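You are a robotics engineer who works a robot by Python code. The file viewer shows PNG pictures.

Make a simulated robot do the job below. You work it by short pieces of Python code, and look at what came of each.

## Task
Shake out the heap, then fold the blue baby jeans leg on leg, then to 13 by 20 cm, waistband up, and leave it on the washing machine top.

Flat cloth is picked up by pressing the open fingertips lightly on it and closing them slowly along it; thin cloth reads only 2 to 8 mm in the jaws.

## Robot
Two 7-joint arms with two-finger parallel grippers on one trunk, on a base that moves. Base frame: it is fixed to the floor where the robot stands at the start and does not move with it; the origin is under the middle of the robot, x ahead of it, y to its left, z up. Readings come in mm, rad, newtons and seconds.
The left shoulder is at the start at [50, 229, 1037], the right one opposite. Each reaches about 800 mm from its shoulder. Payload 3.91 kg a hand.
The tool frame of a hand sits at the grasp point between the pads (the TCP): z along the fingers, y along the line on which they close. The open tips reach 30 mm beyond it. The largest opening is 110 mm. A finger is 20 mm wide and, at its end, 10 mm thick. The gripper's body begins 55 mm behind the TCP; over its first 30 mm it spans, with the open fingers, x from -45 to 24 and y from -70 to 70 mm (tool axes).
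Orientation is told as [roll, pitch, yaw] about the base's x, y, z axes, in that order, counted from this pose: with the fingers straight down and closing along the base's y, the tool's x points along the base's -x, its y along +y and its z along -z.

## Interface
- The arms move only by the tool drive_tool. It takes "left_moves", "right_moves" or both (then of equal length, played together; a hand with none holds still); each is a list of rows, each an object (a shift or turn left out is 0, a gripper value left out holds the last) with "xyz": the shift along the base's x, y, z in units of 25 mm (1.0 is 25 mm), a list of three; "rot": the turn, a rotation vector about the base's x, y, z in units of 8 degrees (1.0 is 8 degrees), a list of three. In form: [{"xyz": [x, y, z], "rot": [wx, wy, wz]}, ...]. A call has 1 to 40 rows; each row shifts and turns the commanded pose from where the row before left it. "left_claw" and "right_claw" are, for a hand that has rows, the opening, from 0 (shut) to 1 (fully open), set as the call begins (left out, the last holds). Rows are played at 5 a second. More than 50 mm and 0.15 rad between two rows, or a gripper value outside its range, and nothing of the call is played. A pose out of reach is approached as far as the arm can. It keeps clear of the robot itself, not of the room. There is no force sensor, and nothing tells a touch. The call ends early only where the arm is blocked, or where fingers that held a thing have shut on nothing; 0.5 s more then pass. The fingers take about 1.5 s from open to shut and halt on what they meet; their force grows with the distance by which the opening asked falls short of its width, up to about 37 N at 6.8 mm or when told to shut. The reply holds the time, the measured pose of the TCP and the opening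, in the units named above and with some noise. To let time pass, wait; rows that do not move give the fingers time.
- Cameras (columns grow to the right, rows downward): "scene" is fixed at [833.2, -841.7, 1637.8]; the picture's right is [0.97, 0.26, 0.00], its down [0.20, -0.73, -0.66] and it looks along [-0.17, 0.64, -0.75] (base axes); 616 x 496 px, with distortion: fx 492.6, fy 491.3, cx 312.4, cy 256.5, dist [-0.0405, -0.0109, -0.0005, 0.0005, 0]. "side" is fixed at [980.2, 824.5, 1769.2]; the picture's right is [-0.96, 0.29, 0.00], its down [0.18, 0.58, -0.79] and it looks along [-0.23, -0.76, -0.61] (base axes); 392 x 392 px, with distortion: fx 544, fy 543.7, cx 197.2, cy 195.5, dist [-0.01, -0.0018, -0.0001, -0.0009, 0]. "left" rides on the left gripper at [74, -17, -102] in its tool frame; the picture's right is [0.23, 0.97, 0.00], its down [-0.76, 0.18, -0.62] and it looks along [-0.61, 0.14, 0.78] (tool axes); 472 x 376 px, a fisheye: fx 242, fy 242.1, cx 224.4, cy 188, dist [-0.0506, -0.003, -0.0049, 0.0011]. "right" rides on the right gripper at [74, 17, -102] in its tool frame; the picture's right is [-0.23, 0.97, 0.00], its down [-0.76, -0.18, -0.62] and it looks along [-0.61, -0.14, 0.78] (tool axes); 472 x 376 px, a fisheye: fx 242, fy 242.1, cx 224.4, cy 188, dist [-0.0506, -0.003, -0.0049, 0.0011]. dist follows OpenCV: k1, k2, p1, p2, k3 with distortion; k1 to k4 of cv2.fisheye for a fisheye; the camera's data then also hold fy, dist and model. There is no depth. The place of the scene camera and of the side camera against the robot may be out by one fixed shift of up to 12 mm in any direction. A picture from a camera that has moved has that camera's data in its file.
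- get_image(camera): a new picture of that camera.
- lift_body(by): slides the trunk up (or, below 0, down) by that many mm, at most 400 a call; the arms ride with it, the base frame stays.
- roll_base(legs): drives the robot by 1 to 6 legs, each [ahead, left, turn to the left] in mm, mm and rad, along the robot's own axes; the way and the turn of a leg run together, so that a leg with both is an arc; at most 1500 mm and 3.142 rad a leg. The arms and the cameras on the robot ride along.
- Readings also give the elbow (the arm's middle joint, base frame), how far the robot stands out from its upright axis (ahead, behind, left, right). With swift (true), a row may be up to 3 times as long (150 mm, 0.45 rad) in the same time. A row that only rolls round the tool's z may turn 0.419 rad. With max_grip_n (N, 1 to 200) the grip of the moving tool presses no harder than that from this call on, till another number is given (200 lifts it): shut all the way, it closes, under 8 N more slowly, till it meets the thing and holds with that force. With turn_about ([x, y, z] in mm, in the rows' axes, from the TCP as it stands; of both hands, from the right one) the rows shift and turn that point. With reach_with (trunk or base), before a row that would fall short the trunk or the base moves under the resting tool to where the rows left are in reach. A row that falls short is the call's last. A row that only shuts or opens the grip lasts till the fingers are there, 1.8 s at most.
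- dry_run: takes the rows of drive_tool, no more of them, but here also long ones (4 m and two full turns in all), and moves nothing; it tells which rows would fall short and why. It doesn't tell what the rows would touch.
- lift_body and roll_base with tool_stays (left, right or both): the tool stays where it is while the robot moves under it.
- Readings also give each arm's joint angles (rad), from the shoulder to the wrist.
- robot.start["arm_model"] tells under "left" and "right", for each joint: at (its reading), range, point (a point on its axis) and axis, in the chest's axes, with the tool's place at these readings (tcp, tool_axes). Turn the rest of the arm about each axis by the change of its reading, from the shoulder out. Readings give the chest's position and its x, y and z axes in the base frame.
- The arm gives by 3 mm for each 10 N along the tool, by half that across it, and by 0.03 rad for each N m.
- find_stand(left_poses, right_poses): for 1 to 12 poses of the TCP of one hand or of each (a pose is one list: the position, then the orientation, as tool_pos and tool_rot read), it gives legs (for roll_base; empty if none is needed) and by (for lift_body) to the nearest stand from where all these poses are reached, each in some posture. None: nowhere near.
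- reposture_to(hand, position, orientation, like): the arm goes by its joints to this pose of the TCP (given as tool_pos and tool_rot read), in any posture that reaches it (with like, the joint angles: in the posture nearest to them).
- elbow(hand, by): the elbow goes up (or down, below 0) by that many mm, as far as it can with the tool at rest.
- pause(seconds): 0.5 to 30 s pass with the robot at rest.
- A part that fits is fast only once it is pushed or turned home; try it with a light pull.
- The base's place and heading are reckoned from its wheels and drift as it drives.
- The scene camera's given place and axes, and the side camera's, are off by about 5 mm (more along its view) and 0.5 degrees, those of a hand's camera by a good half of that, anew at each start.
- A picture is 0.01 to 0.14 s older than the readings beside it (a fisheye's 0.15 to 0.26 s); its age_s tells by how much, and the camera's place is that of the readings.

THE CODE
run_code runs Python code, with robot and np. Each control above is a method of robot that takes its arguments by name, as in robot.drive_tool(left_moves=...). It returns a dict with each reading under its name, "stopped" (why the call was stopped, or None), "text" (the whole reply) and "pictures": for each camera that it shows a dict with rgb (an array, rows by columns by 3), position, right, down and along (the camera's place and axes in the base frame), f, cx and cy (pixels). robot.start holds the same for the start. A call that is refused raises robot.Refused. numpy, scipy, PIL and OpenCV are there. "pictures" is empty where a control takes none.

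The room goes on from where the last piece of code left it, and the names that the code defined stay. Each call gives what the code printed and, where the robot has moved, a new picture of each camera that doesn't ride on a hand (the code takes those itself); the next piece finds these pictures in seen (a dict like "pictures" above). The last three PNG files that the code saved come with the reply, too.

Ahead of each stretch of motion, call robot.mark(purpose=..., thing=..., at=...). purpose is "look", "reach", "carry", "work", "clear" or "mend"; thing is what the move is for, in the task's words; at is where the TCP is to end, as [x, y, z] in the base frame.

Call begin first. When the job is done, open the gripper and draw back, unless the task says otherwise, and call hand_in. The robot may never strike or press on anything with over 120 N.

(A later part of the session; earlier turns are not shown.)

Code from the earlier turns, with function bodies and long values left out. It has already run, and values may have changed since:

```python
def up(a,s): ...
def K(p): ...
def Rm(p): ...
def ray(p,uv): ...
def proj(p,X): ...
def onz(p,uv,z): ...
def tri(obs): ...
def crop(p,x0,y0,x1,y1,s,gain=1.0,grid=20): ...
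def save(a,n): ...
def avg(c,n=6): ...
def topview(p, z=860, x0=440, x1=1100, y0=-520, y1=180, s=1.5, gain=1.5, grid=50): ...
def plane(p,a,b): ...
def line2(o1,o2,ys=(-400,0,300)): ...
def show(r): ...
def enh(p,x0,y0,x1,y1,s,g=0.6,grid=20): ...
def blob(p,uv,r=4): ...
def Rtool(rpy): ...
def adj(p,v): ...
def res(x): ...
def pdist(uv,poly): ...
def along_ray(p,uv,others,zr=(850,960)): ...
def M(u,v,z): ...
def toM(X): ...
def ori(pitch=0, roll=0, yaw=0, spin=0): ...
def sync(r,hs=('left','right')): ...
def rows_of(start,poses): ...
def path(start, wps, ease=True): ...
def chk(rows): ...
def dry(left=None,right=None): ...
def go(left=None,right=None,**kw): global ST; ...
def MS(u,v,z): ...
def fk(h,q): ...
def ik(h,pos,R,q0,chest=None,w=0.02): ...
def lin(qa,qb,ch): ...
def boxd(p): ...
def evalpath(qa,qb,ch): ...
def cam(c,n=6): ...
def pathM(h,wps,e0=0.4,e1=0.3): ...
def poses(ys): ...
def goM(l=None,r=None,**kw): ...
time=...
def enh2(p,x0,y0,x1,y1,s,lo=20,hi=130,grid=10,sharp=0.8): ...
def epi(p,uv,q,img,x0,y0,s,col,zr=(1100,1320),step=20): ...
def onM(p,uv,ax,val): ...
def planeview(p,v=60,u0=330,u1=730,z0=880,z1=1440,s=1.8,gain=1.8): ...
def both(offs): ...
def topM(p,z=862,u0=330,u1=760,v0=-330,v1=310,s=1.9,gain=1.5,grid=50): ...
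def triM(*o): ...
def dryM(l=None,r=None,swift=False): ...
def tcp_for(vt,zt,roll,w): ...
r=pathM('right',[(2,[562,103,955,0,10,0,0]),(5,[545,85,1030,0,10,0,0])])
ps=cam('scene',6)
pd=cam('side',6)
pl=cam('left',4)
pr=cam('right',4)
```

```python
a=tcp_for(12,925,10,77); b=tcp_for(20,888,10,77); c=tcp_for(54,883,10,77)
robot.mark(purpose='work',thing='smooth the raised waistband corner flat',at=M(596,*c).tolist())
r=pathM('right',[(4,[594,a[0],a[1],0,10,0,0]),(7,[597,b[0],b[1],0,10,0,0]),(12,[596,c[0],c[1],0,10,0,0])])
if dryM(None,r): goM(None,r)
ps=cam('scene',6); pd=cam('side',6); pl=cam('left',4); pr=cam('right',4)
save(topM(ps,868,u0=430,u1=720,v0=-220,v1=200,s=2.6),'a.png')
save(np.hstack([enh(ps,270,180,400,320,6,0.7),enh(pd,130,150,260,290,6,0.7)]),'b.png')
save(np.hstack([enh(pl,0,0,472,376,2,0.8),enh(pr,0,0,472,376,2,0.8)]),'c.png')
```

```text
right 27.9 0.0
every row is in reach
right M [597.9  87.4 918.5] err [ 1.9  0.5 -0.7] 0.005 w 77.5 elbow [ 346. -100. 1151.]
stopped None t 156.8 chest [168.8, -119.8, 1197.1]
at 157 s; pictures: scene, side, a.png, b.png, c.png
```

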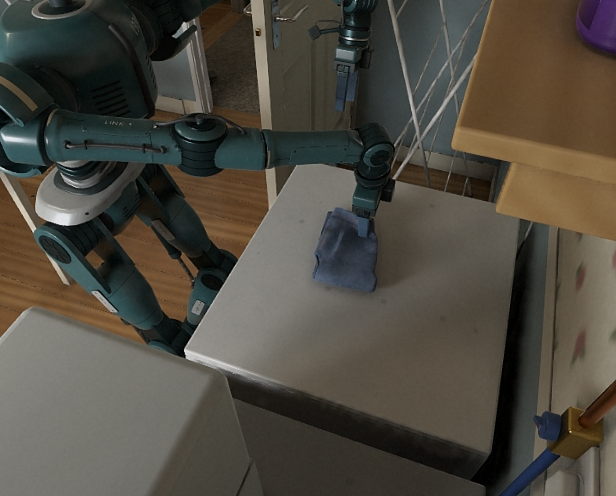

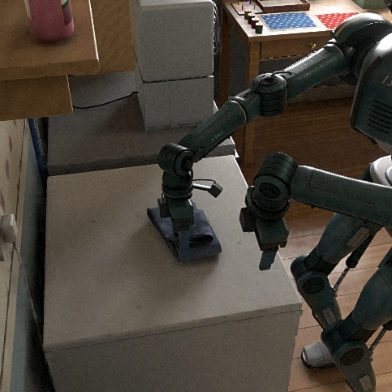

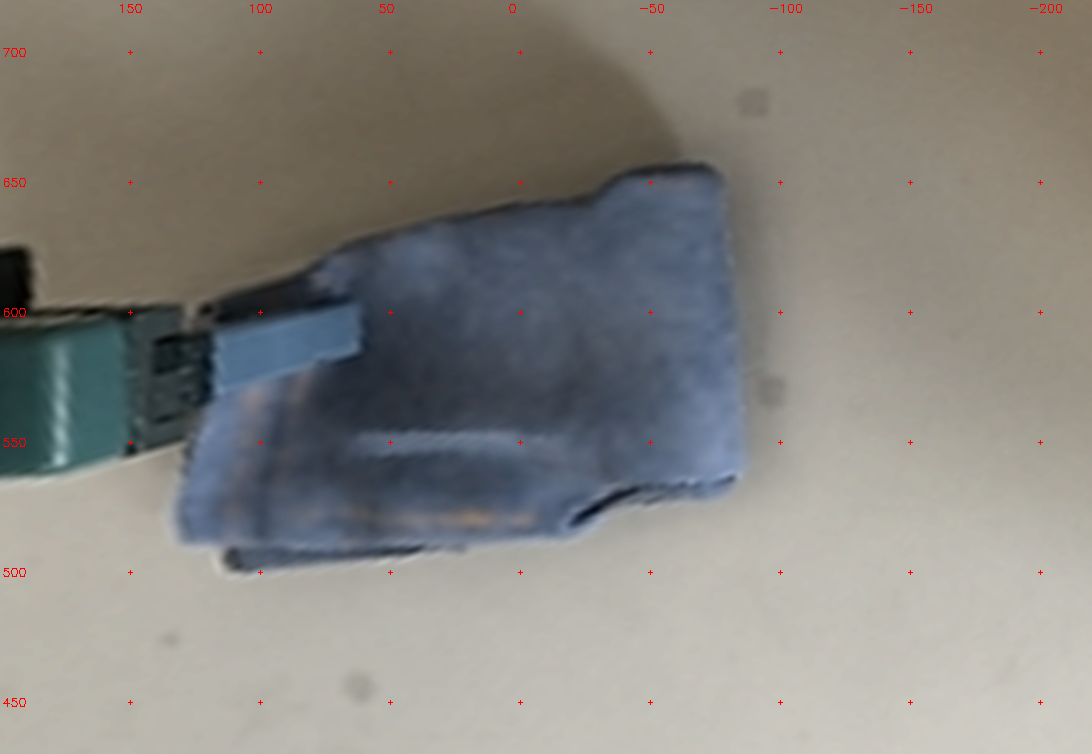

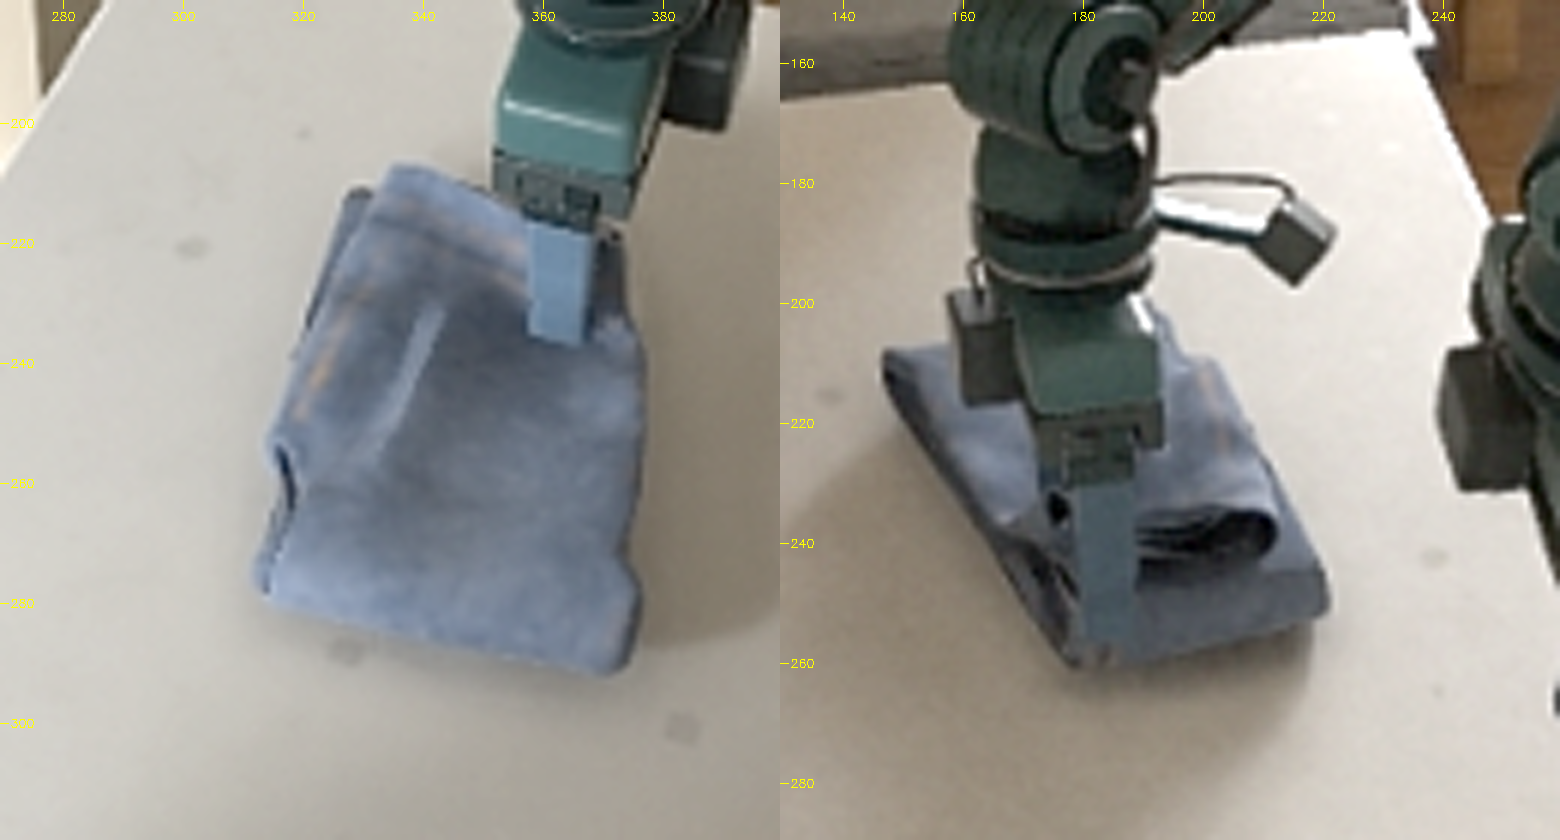

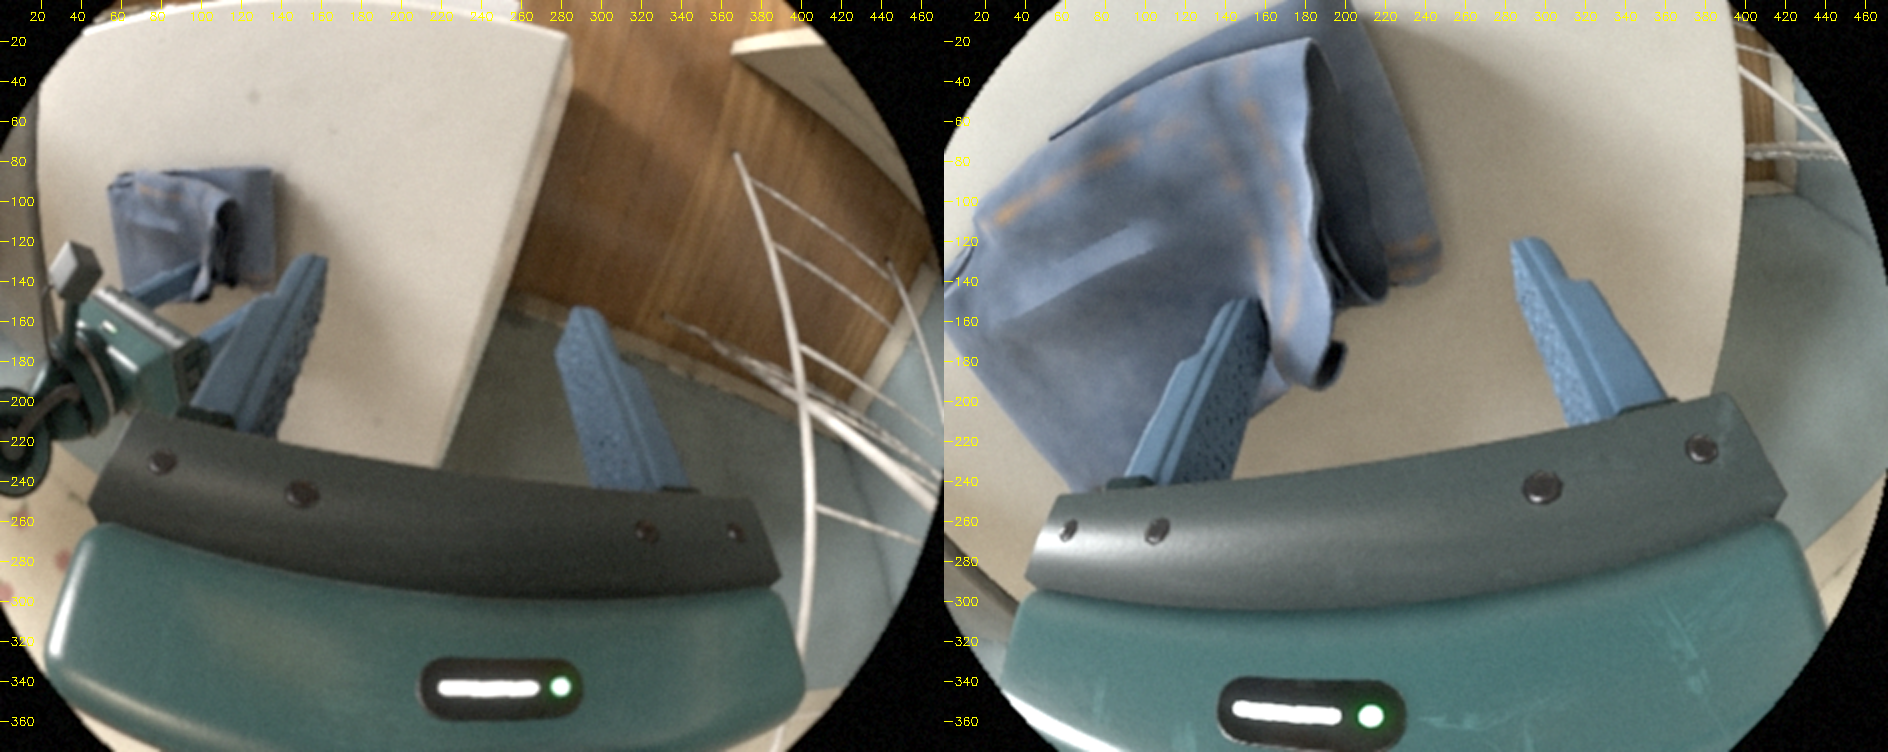

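```python
print('corner top', triM((pd,(175,231)),(pr,(189,194)),(pl,(100,150))))
print('corner top2', triM((pd,(175,231)),(pr,(189,194))))
save(enh(pd,140,185,230,270,11,0.6,10),'a.png')
save(np.hstack([enh(pl,40,60,150,170,8,0.8,10),enh(pr,80,70,280,246,5,0.8,20)]),'b.png')
```

```text
corner top (array([607.,  69., 914.]), [3.6, 3.0, 4.8])
corner top2 (array([605.,  66., 915.]), [1.9, 1.9])
at 157 s; pictures: a.png, b.png
```

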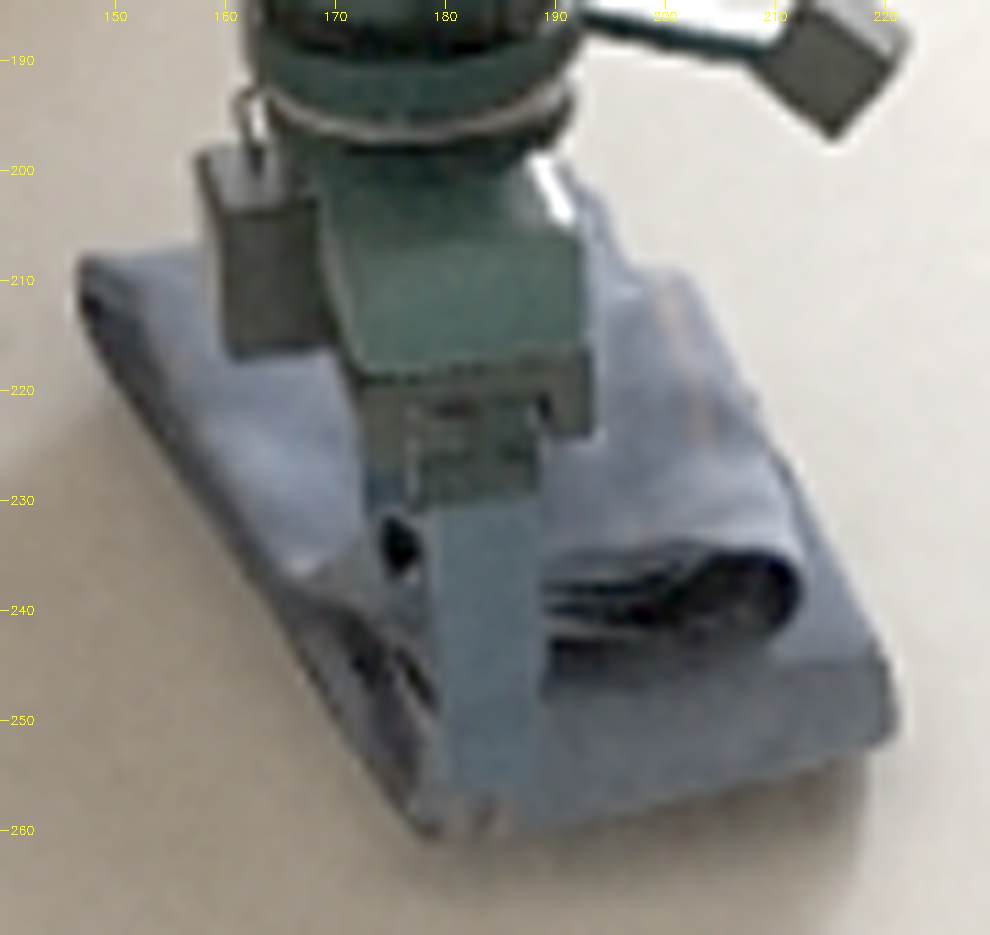

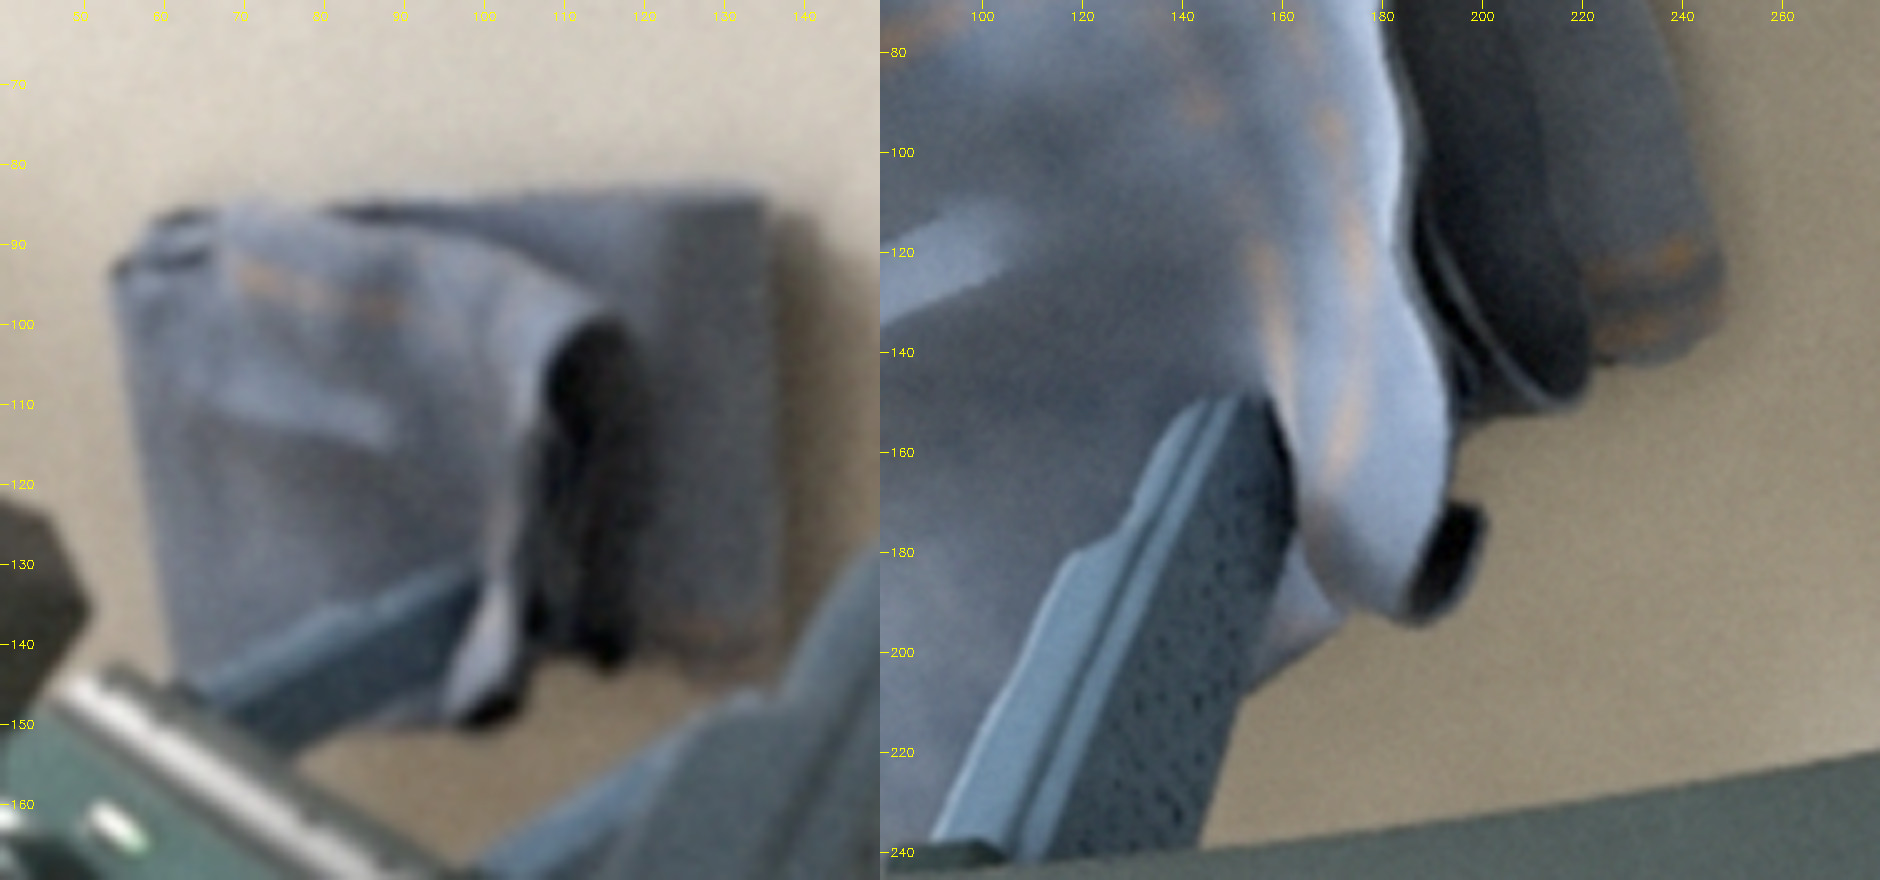

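```python
a=tcp_for(58,912,10,77); b=tcp_for(75,914,10,77); c=tcp_for(79,882,10,77)
robot.mark(purpose='work',thing='press the raised waistband corner flat',at=M(598,*c).tolist())
r=pathM('right',[(2,[598,a[0],a[1],0,10,0,0]),(4,[599,b[0],b[1],0,10,0,0]),(8,[598,c[0],c[1],0,10,0,0])])
if dryM(None,r): goM(None,r)
ps=cam('scene',6); pd=cam('side',6); pl=cam('left',4); pr=cam('right',4)
save(np.hstack([enh(ps,270,180,400,320,6,0.7),enh(pd,130,150,260,290,6,0.7)]),'b.png')
save(np.hstack([enh(pl,40,60,150,170,8,0.8,10),enh(pr,40,40,260,260,4,0.8,20)]),'c.png')
```

```text
right 16.2 0.0
right hand would fall short: row 3, 4, 7 (row 3: joint 2 at its end (1 is at the shoulder); short by 4.0 mm and 0.0 rad; no clear posture reaches the last pose from here; it does with the base 100.0 mm ahead and 0.0 to the left; it does with the tool turned by [0.332, -0.401, -0.07] rad about the base axes; with reach_with the robot looks for a place from which the rows are in reach)
at 157 s; pictures: scene, side, b.png, c.png
```

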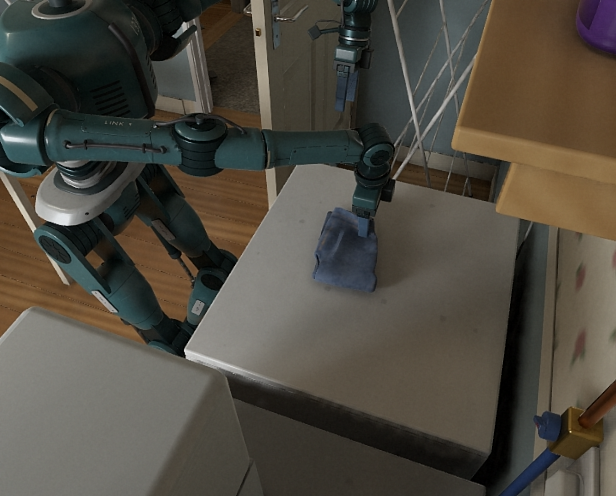

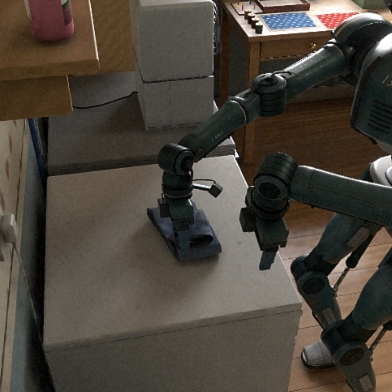

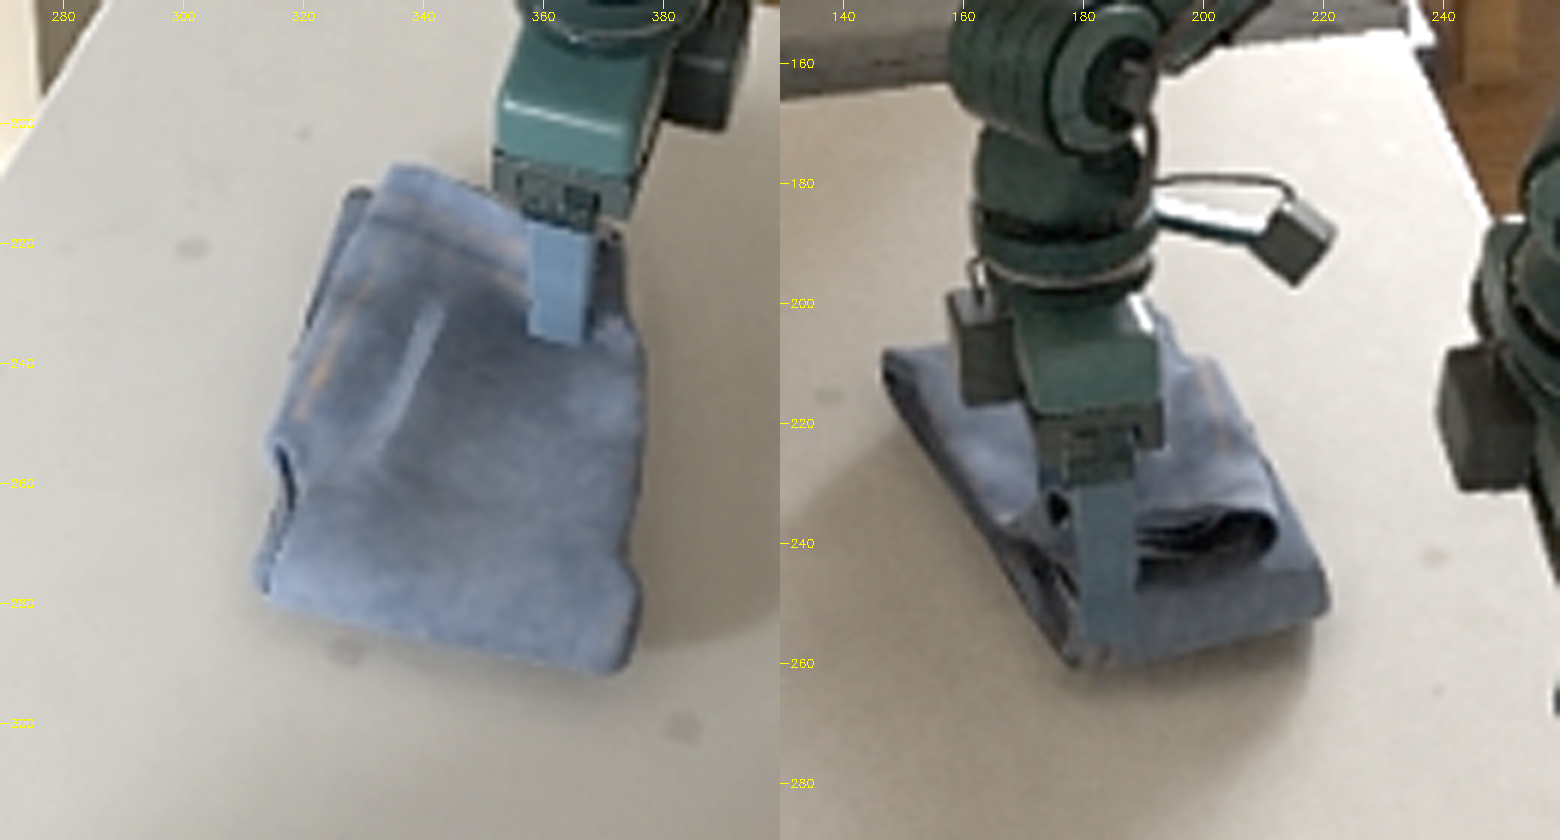

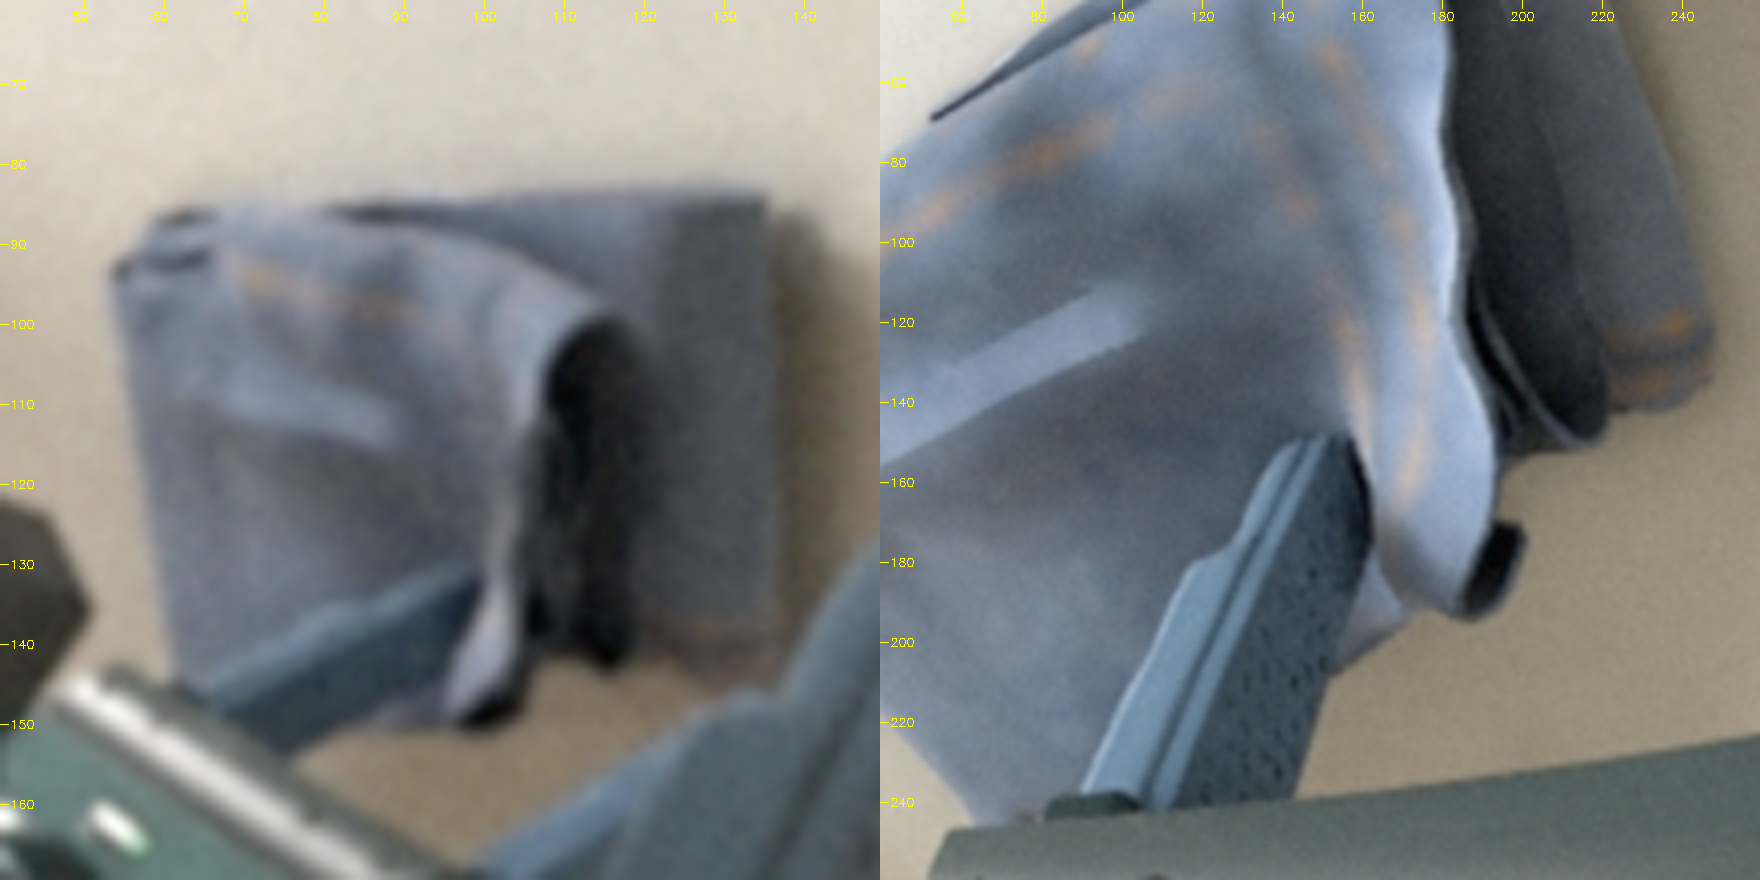

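```python
a=tcp_for(58,912,13,77); b=tcp_for(75,914,16,77); c=tcp_for(79,883,16,77)
robot.mark(purpose='work',thing='press the raised waistband corner flat',at=M(592,*c).tolist())
r=pathM('right',[(2,[595,a[0],a[1],5,13,0,0]),(4,[593,b[0],b[1],10,16,0,0]),(8,[592,c[0],c[1],10,16,0,0])])
if dryM(None,r): goM(None,r)
ps=cam('scene',6); pd=cam('side',6); pl=cam('left',4); pr=cam('right',4)
save(np.hstack([enh(ps,270,180,400,320,6,0.7),enh(pd,130,150,260,290,6,0.7)]),'b.png')
save(np.hstack([enh(pl,40,60,150,170,8,0.8,10),enh(pr,40,40,260,260,4,0.8,20)]),'c.png')
```

```text
right 16.8 0.064
every row is in reach
right M [594.2 108.2 921.3] err [ 2.2  0.3 -1.1] 0.005 w 77.5 elbow [ 365. -164. 1154.]
stopped None t 158.7 chest [168.8, -119.8, 1197.1]
at 159 s; pictures: scene, side, b.png, c.png
```

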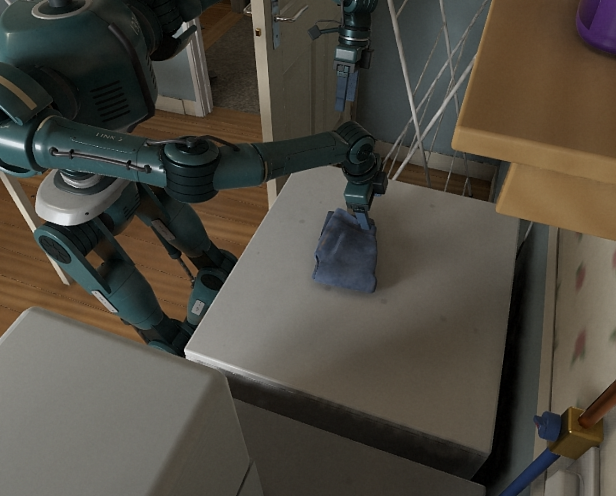

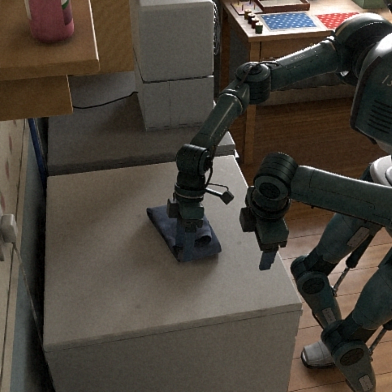

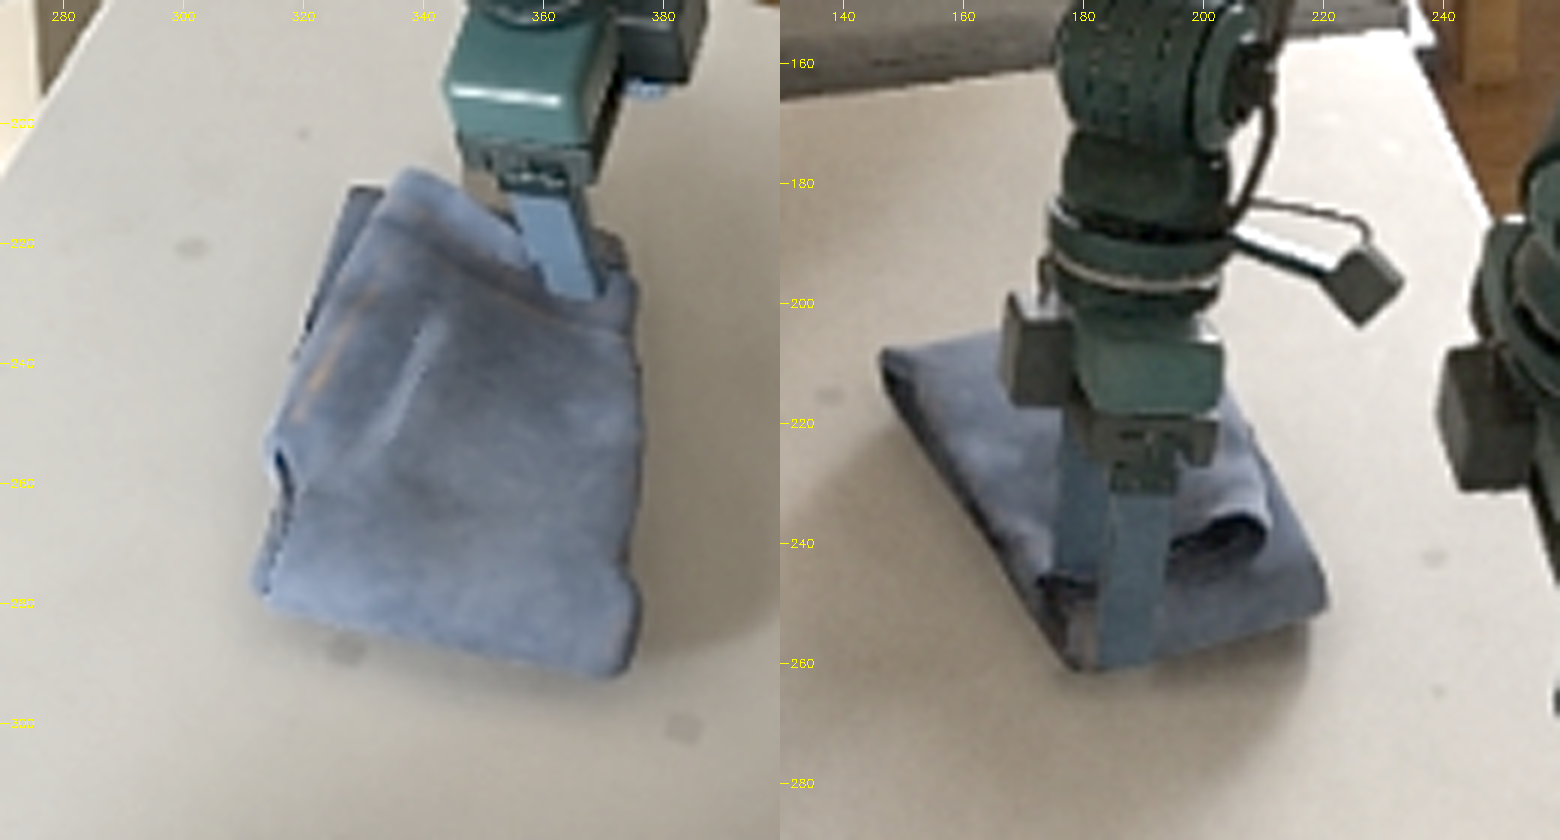

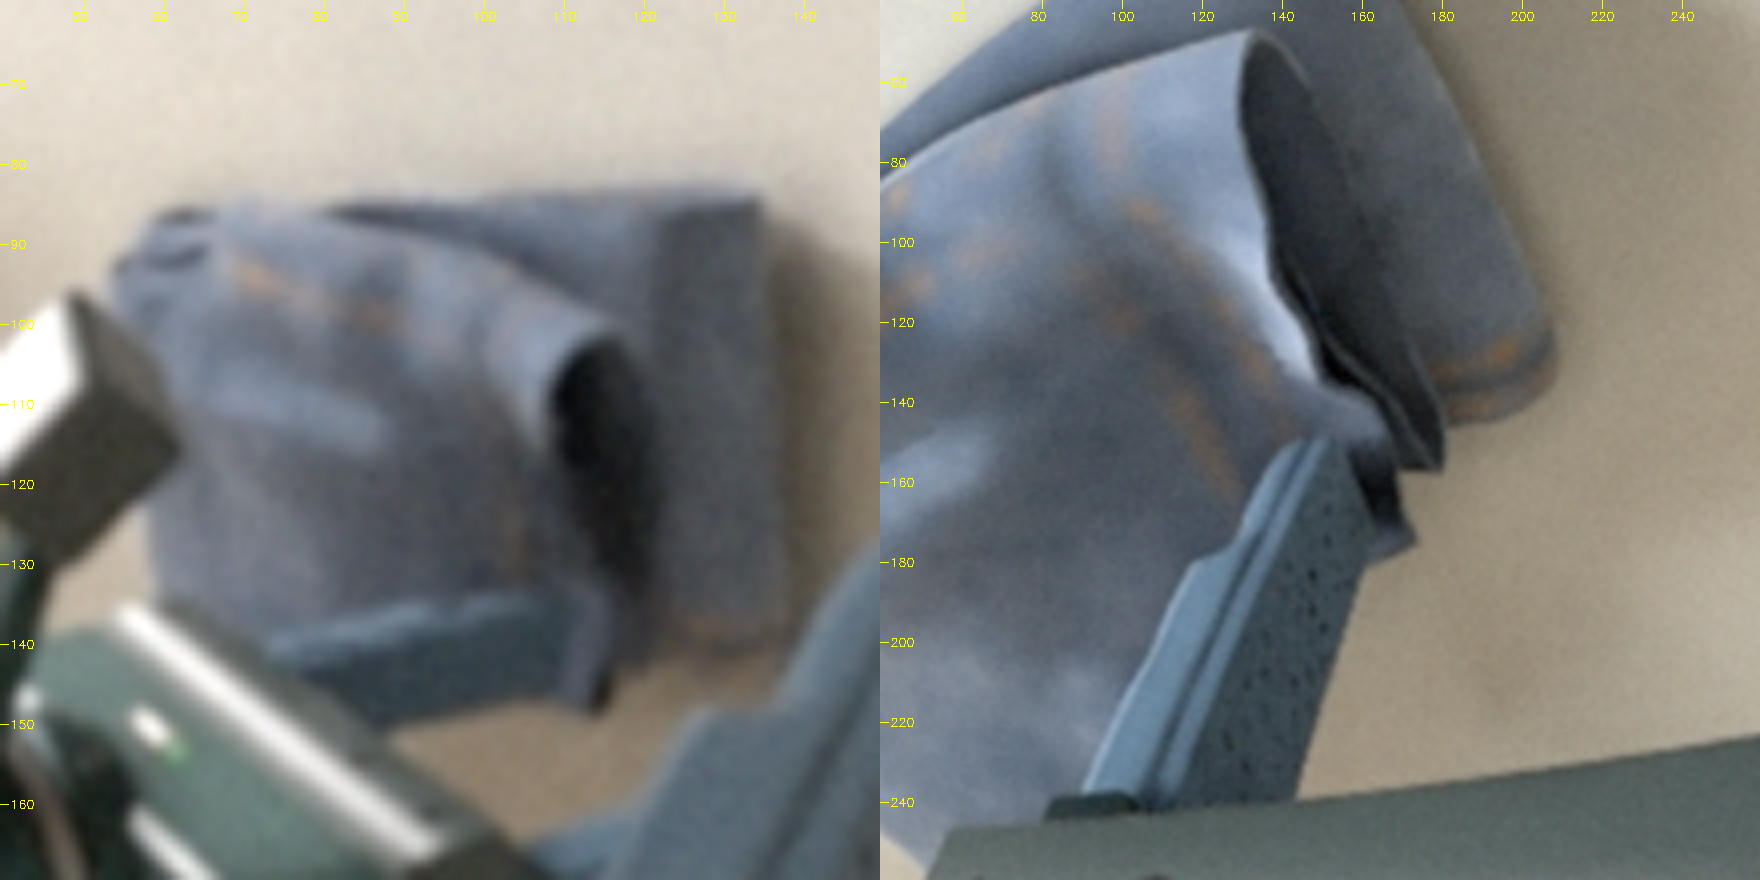

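```python
robot.mark(purpose='clear',thing='blue baby jeans',at=M(480,-10,1080).tolist())
r=pathM('right',[(3,[590,106,965,10,16,0,0]),(9,[480,-10,1080,10,8,0,0])])
if dryM(None,r): goM(None,r)
time.sleep(2)
ps=cam('scene',6); pd=cam('side',6); pl=cam('left',4); pr=cam('right',4)
save(topM(pr,872,u0=430,u1=720,v0=-220,v1=200,s=2.6,gain=1.0),'a.png')
save(np.hstack([enh(ps,295,195,395,305,8,0.7,10),enh(pd,135,180,235,290,8,0.6,10)]),'b.png')
save(np.hstack([enh(pl,40,60,150,170,8,0.8,10),enh(pr,130,40,350,260,4,0.8,20)]),'c.png')
```

```text
right 42.3 0.032
every row is in reach
right M [ 482.1   -9.2 1079.8] err [ 2.1  0.6 -0.2] 0.003 w 77.5 elbow [ 348. -318. 1268.]
stopped None t 161.0 chest [168.5, -119.8, 1196.9]
at 161 s; pictures: scene, side, a.png, b.png, c.png
```

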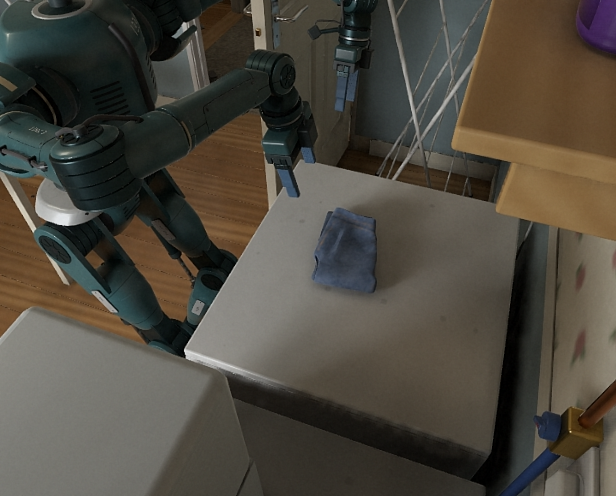

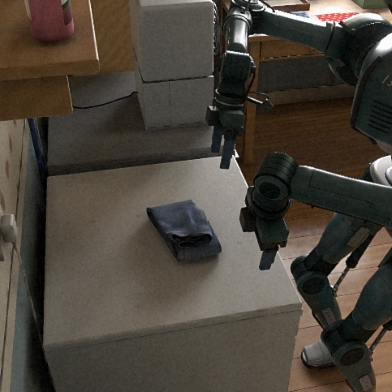

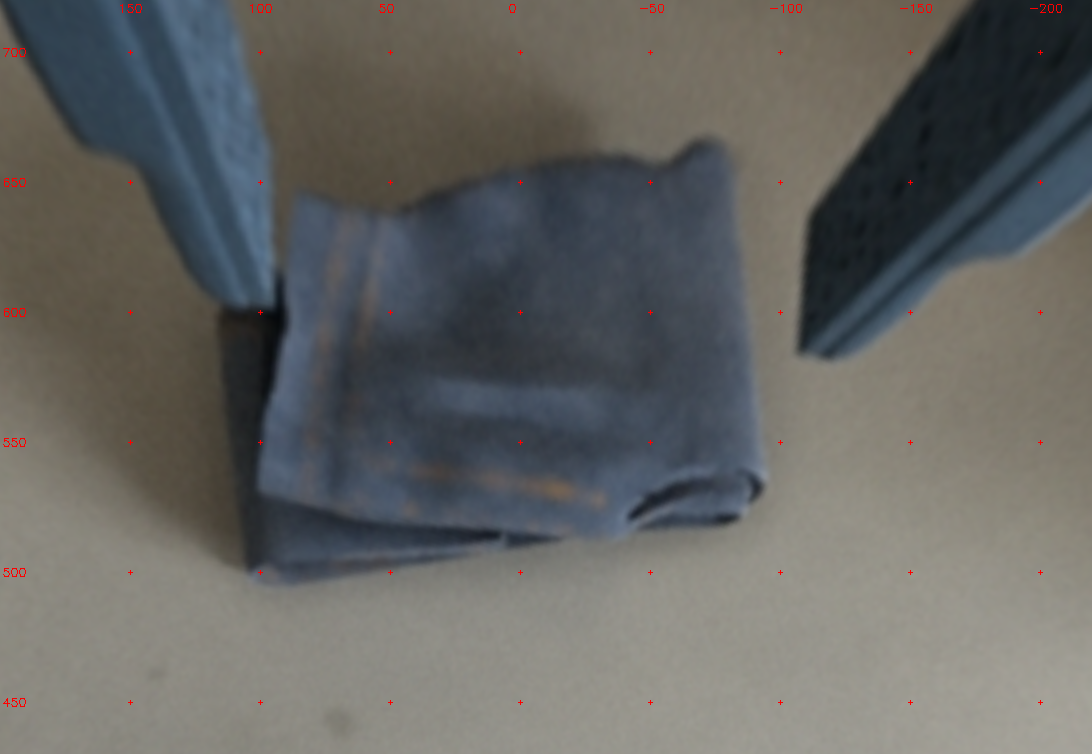

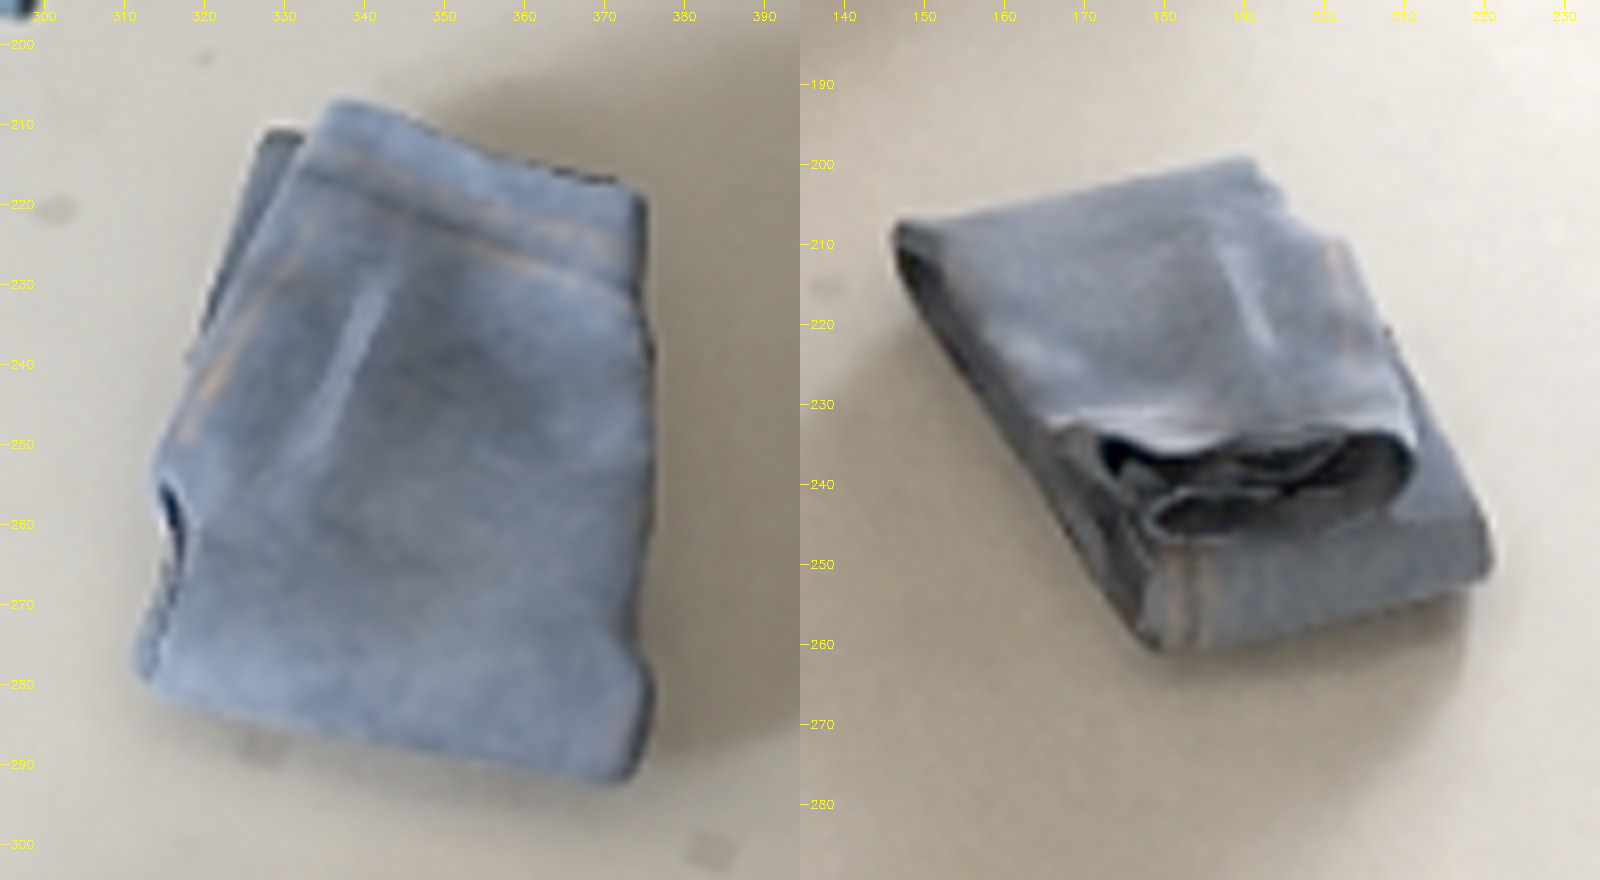

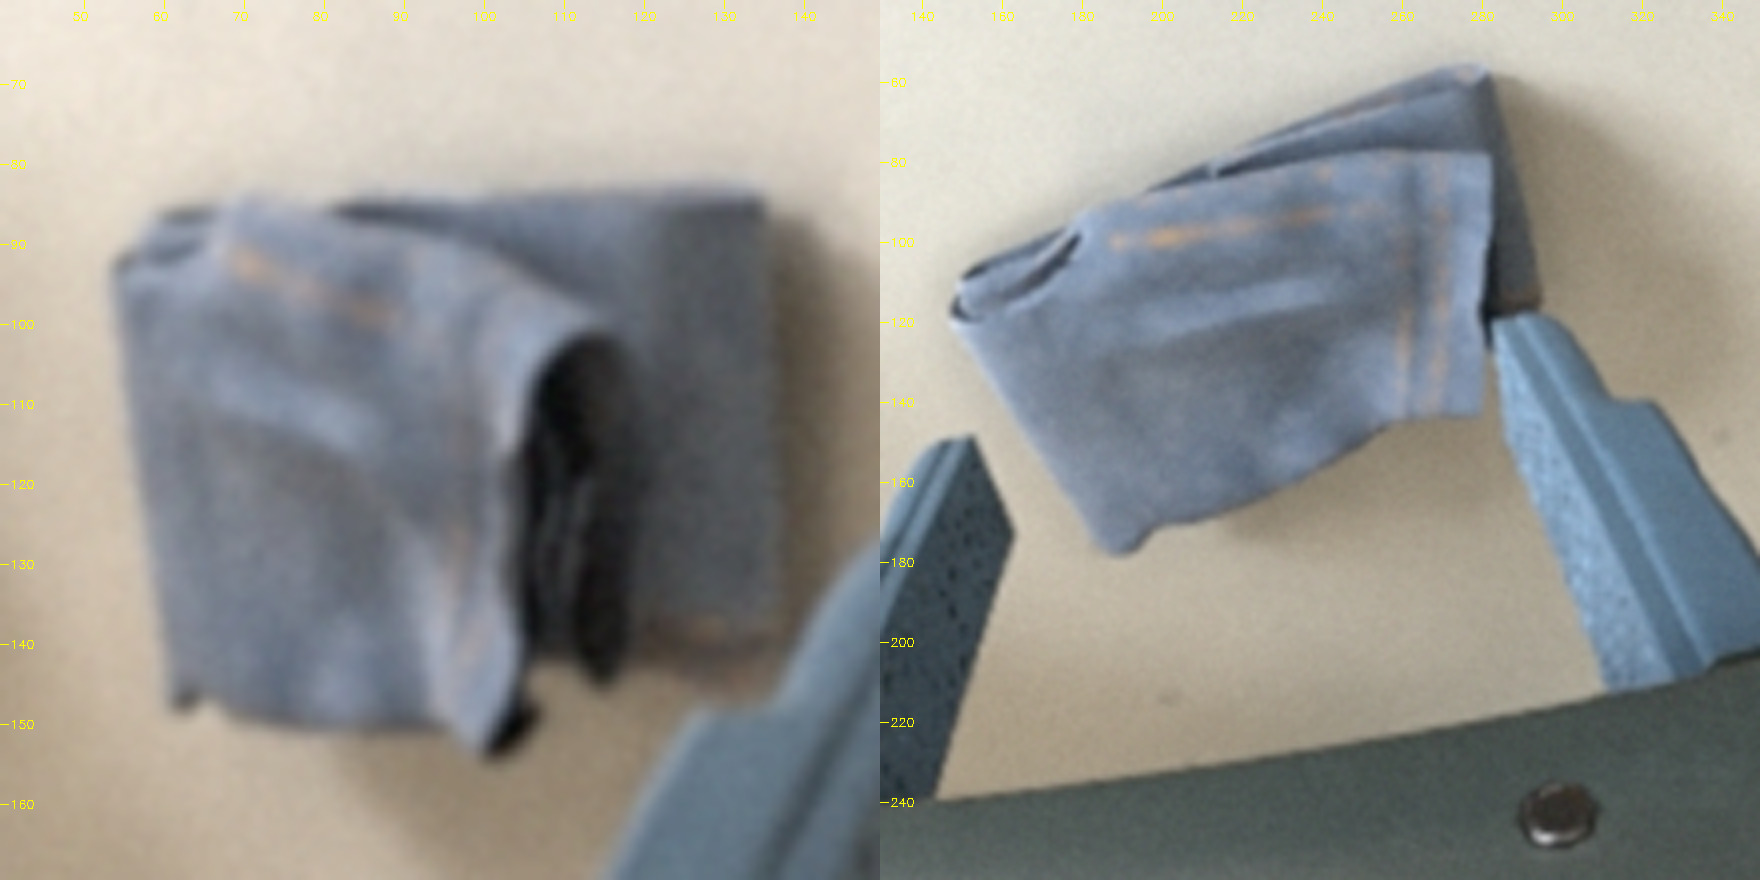

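```python
import cv2
P={}
P['waist far']=triM((ps,(374.5,219)),(pd,(172,233.5)),(pr,(279,143)))
P['waist near']=triM((ps,(338,207)),(pd,(207,233.3)),(pr,(282,82)))
P['far -v']=triM((ps,(373.5,291)),(pd,(147,208.5)),(pr,(189,177)))
P['near -v top']=triM((ps,(315,281)),(pd,(191,199.5)),(pr,(147.5,119)))
P['near -v low']=triM((ps,(311.5,277)),(pr,(150,108)))
P['near +v']=triM((ps,(327.5,211.5)),(pd,(221,249)),(pr,(281,57)))
P['far +v']=triM((pd,(178.5,260)),(pl,(135,143)))
P['notch']=triM((ps,(313.5,253)),(pd,(202.5,210)),(pr,(181,93)))
for k,v in P.items(): print(k,v)
pts=np.array([v[0][:2] for v in P.values()],np.float32)
print(cv2.minAreaRect(pts))
save(topM(ps,872,u0=430,u1=720,v0=-220,v1=200,s=2.6),'a.png')
save(topM(pd,865,u0=430,u1=720,v0=-220,v1=200,s=2.6),'b.png')
s0=robot.start['pictures']
save(np.vstack([np.hstack([s0['scene']['rgb'],np.clip(ps['rgb'],0,255).astype(np.uint8)]),np.pad(np.hstack([s0['side']['rgb'],np.clip(pd['rgb'],0,255).astype(np.uint8)]),((0,0),(0,1232-784),(0,0)))]),'c.png')
```

```text
waist far (array([613.,  73., 914.]), [1.9, 1.9, 3.0])
waist near (array([528.,  87., 909.]), [2.9, 6.6, 8.3])
far -v (array([657., -76., 877.]), [2.6, 2.3, 3.2])
near -v top (array([538., -93., 874.]), [4.7, 2.4, 3.8])
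near -v low (array([526., -83., 866.]), [5.0, 5.0])
near +v (array([501., 104., 873.]), [1.1, 2.2, 2.7])
far +v (array([607., 112., 867.]), [0.0, 0.0])
notch (array([515., -35., 883.]), [3.6, 3.1, 5.6])
((576.1300048828125, 13.589981079101562), (134.77455139160156, 200.2526092529297), 8.130102157592773)
at 161 s; pictures: a.png, b.png, c.png
```

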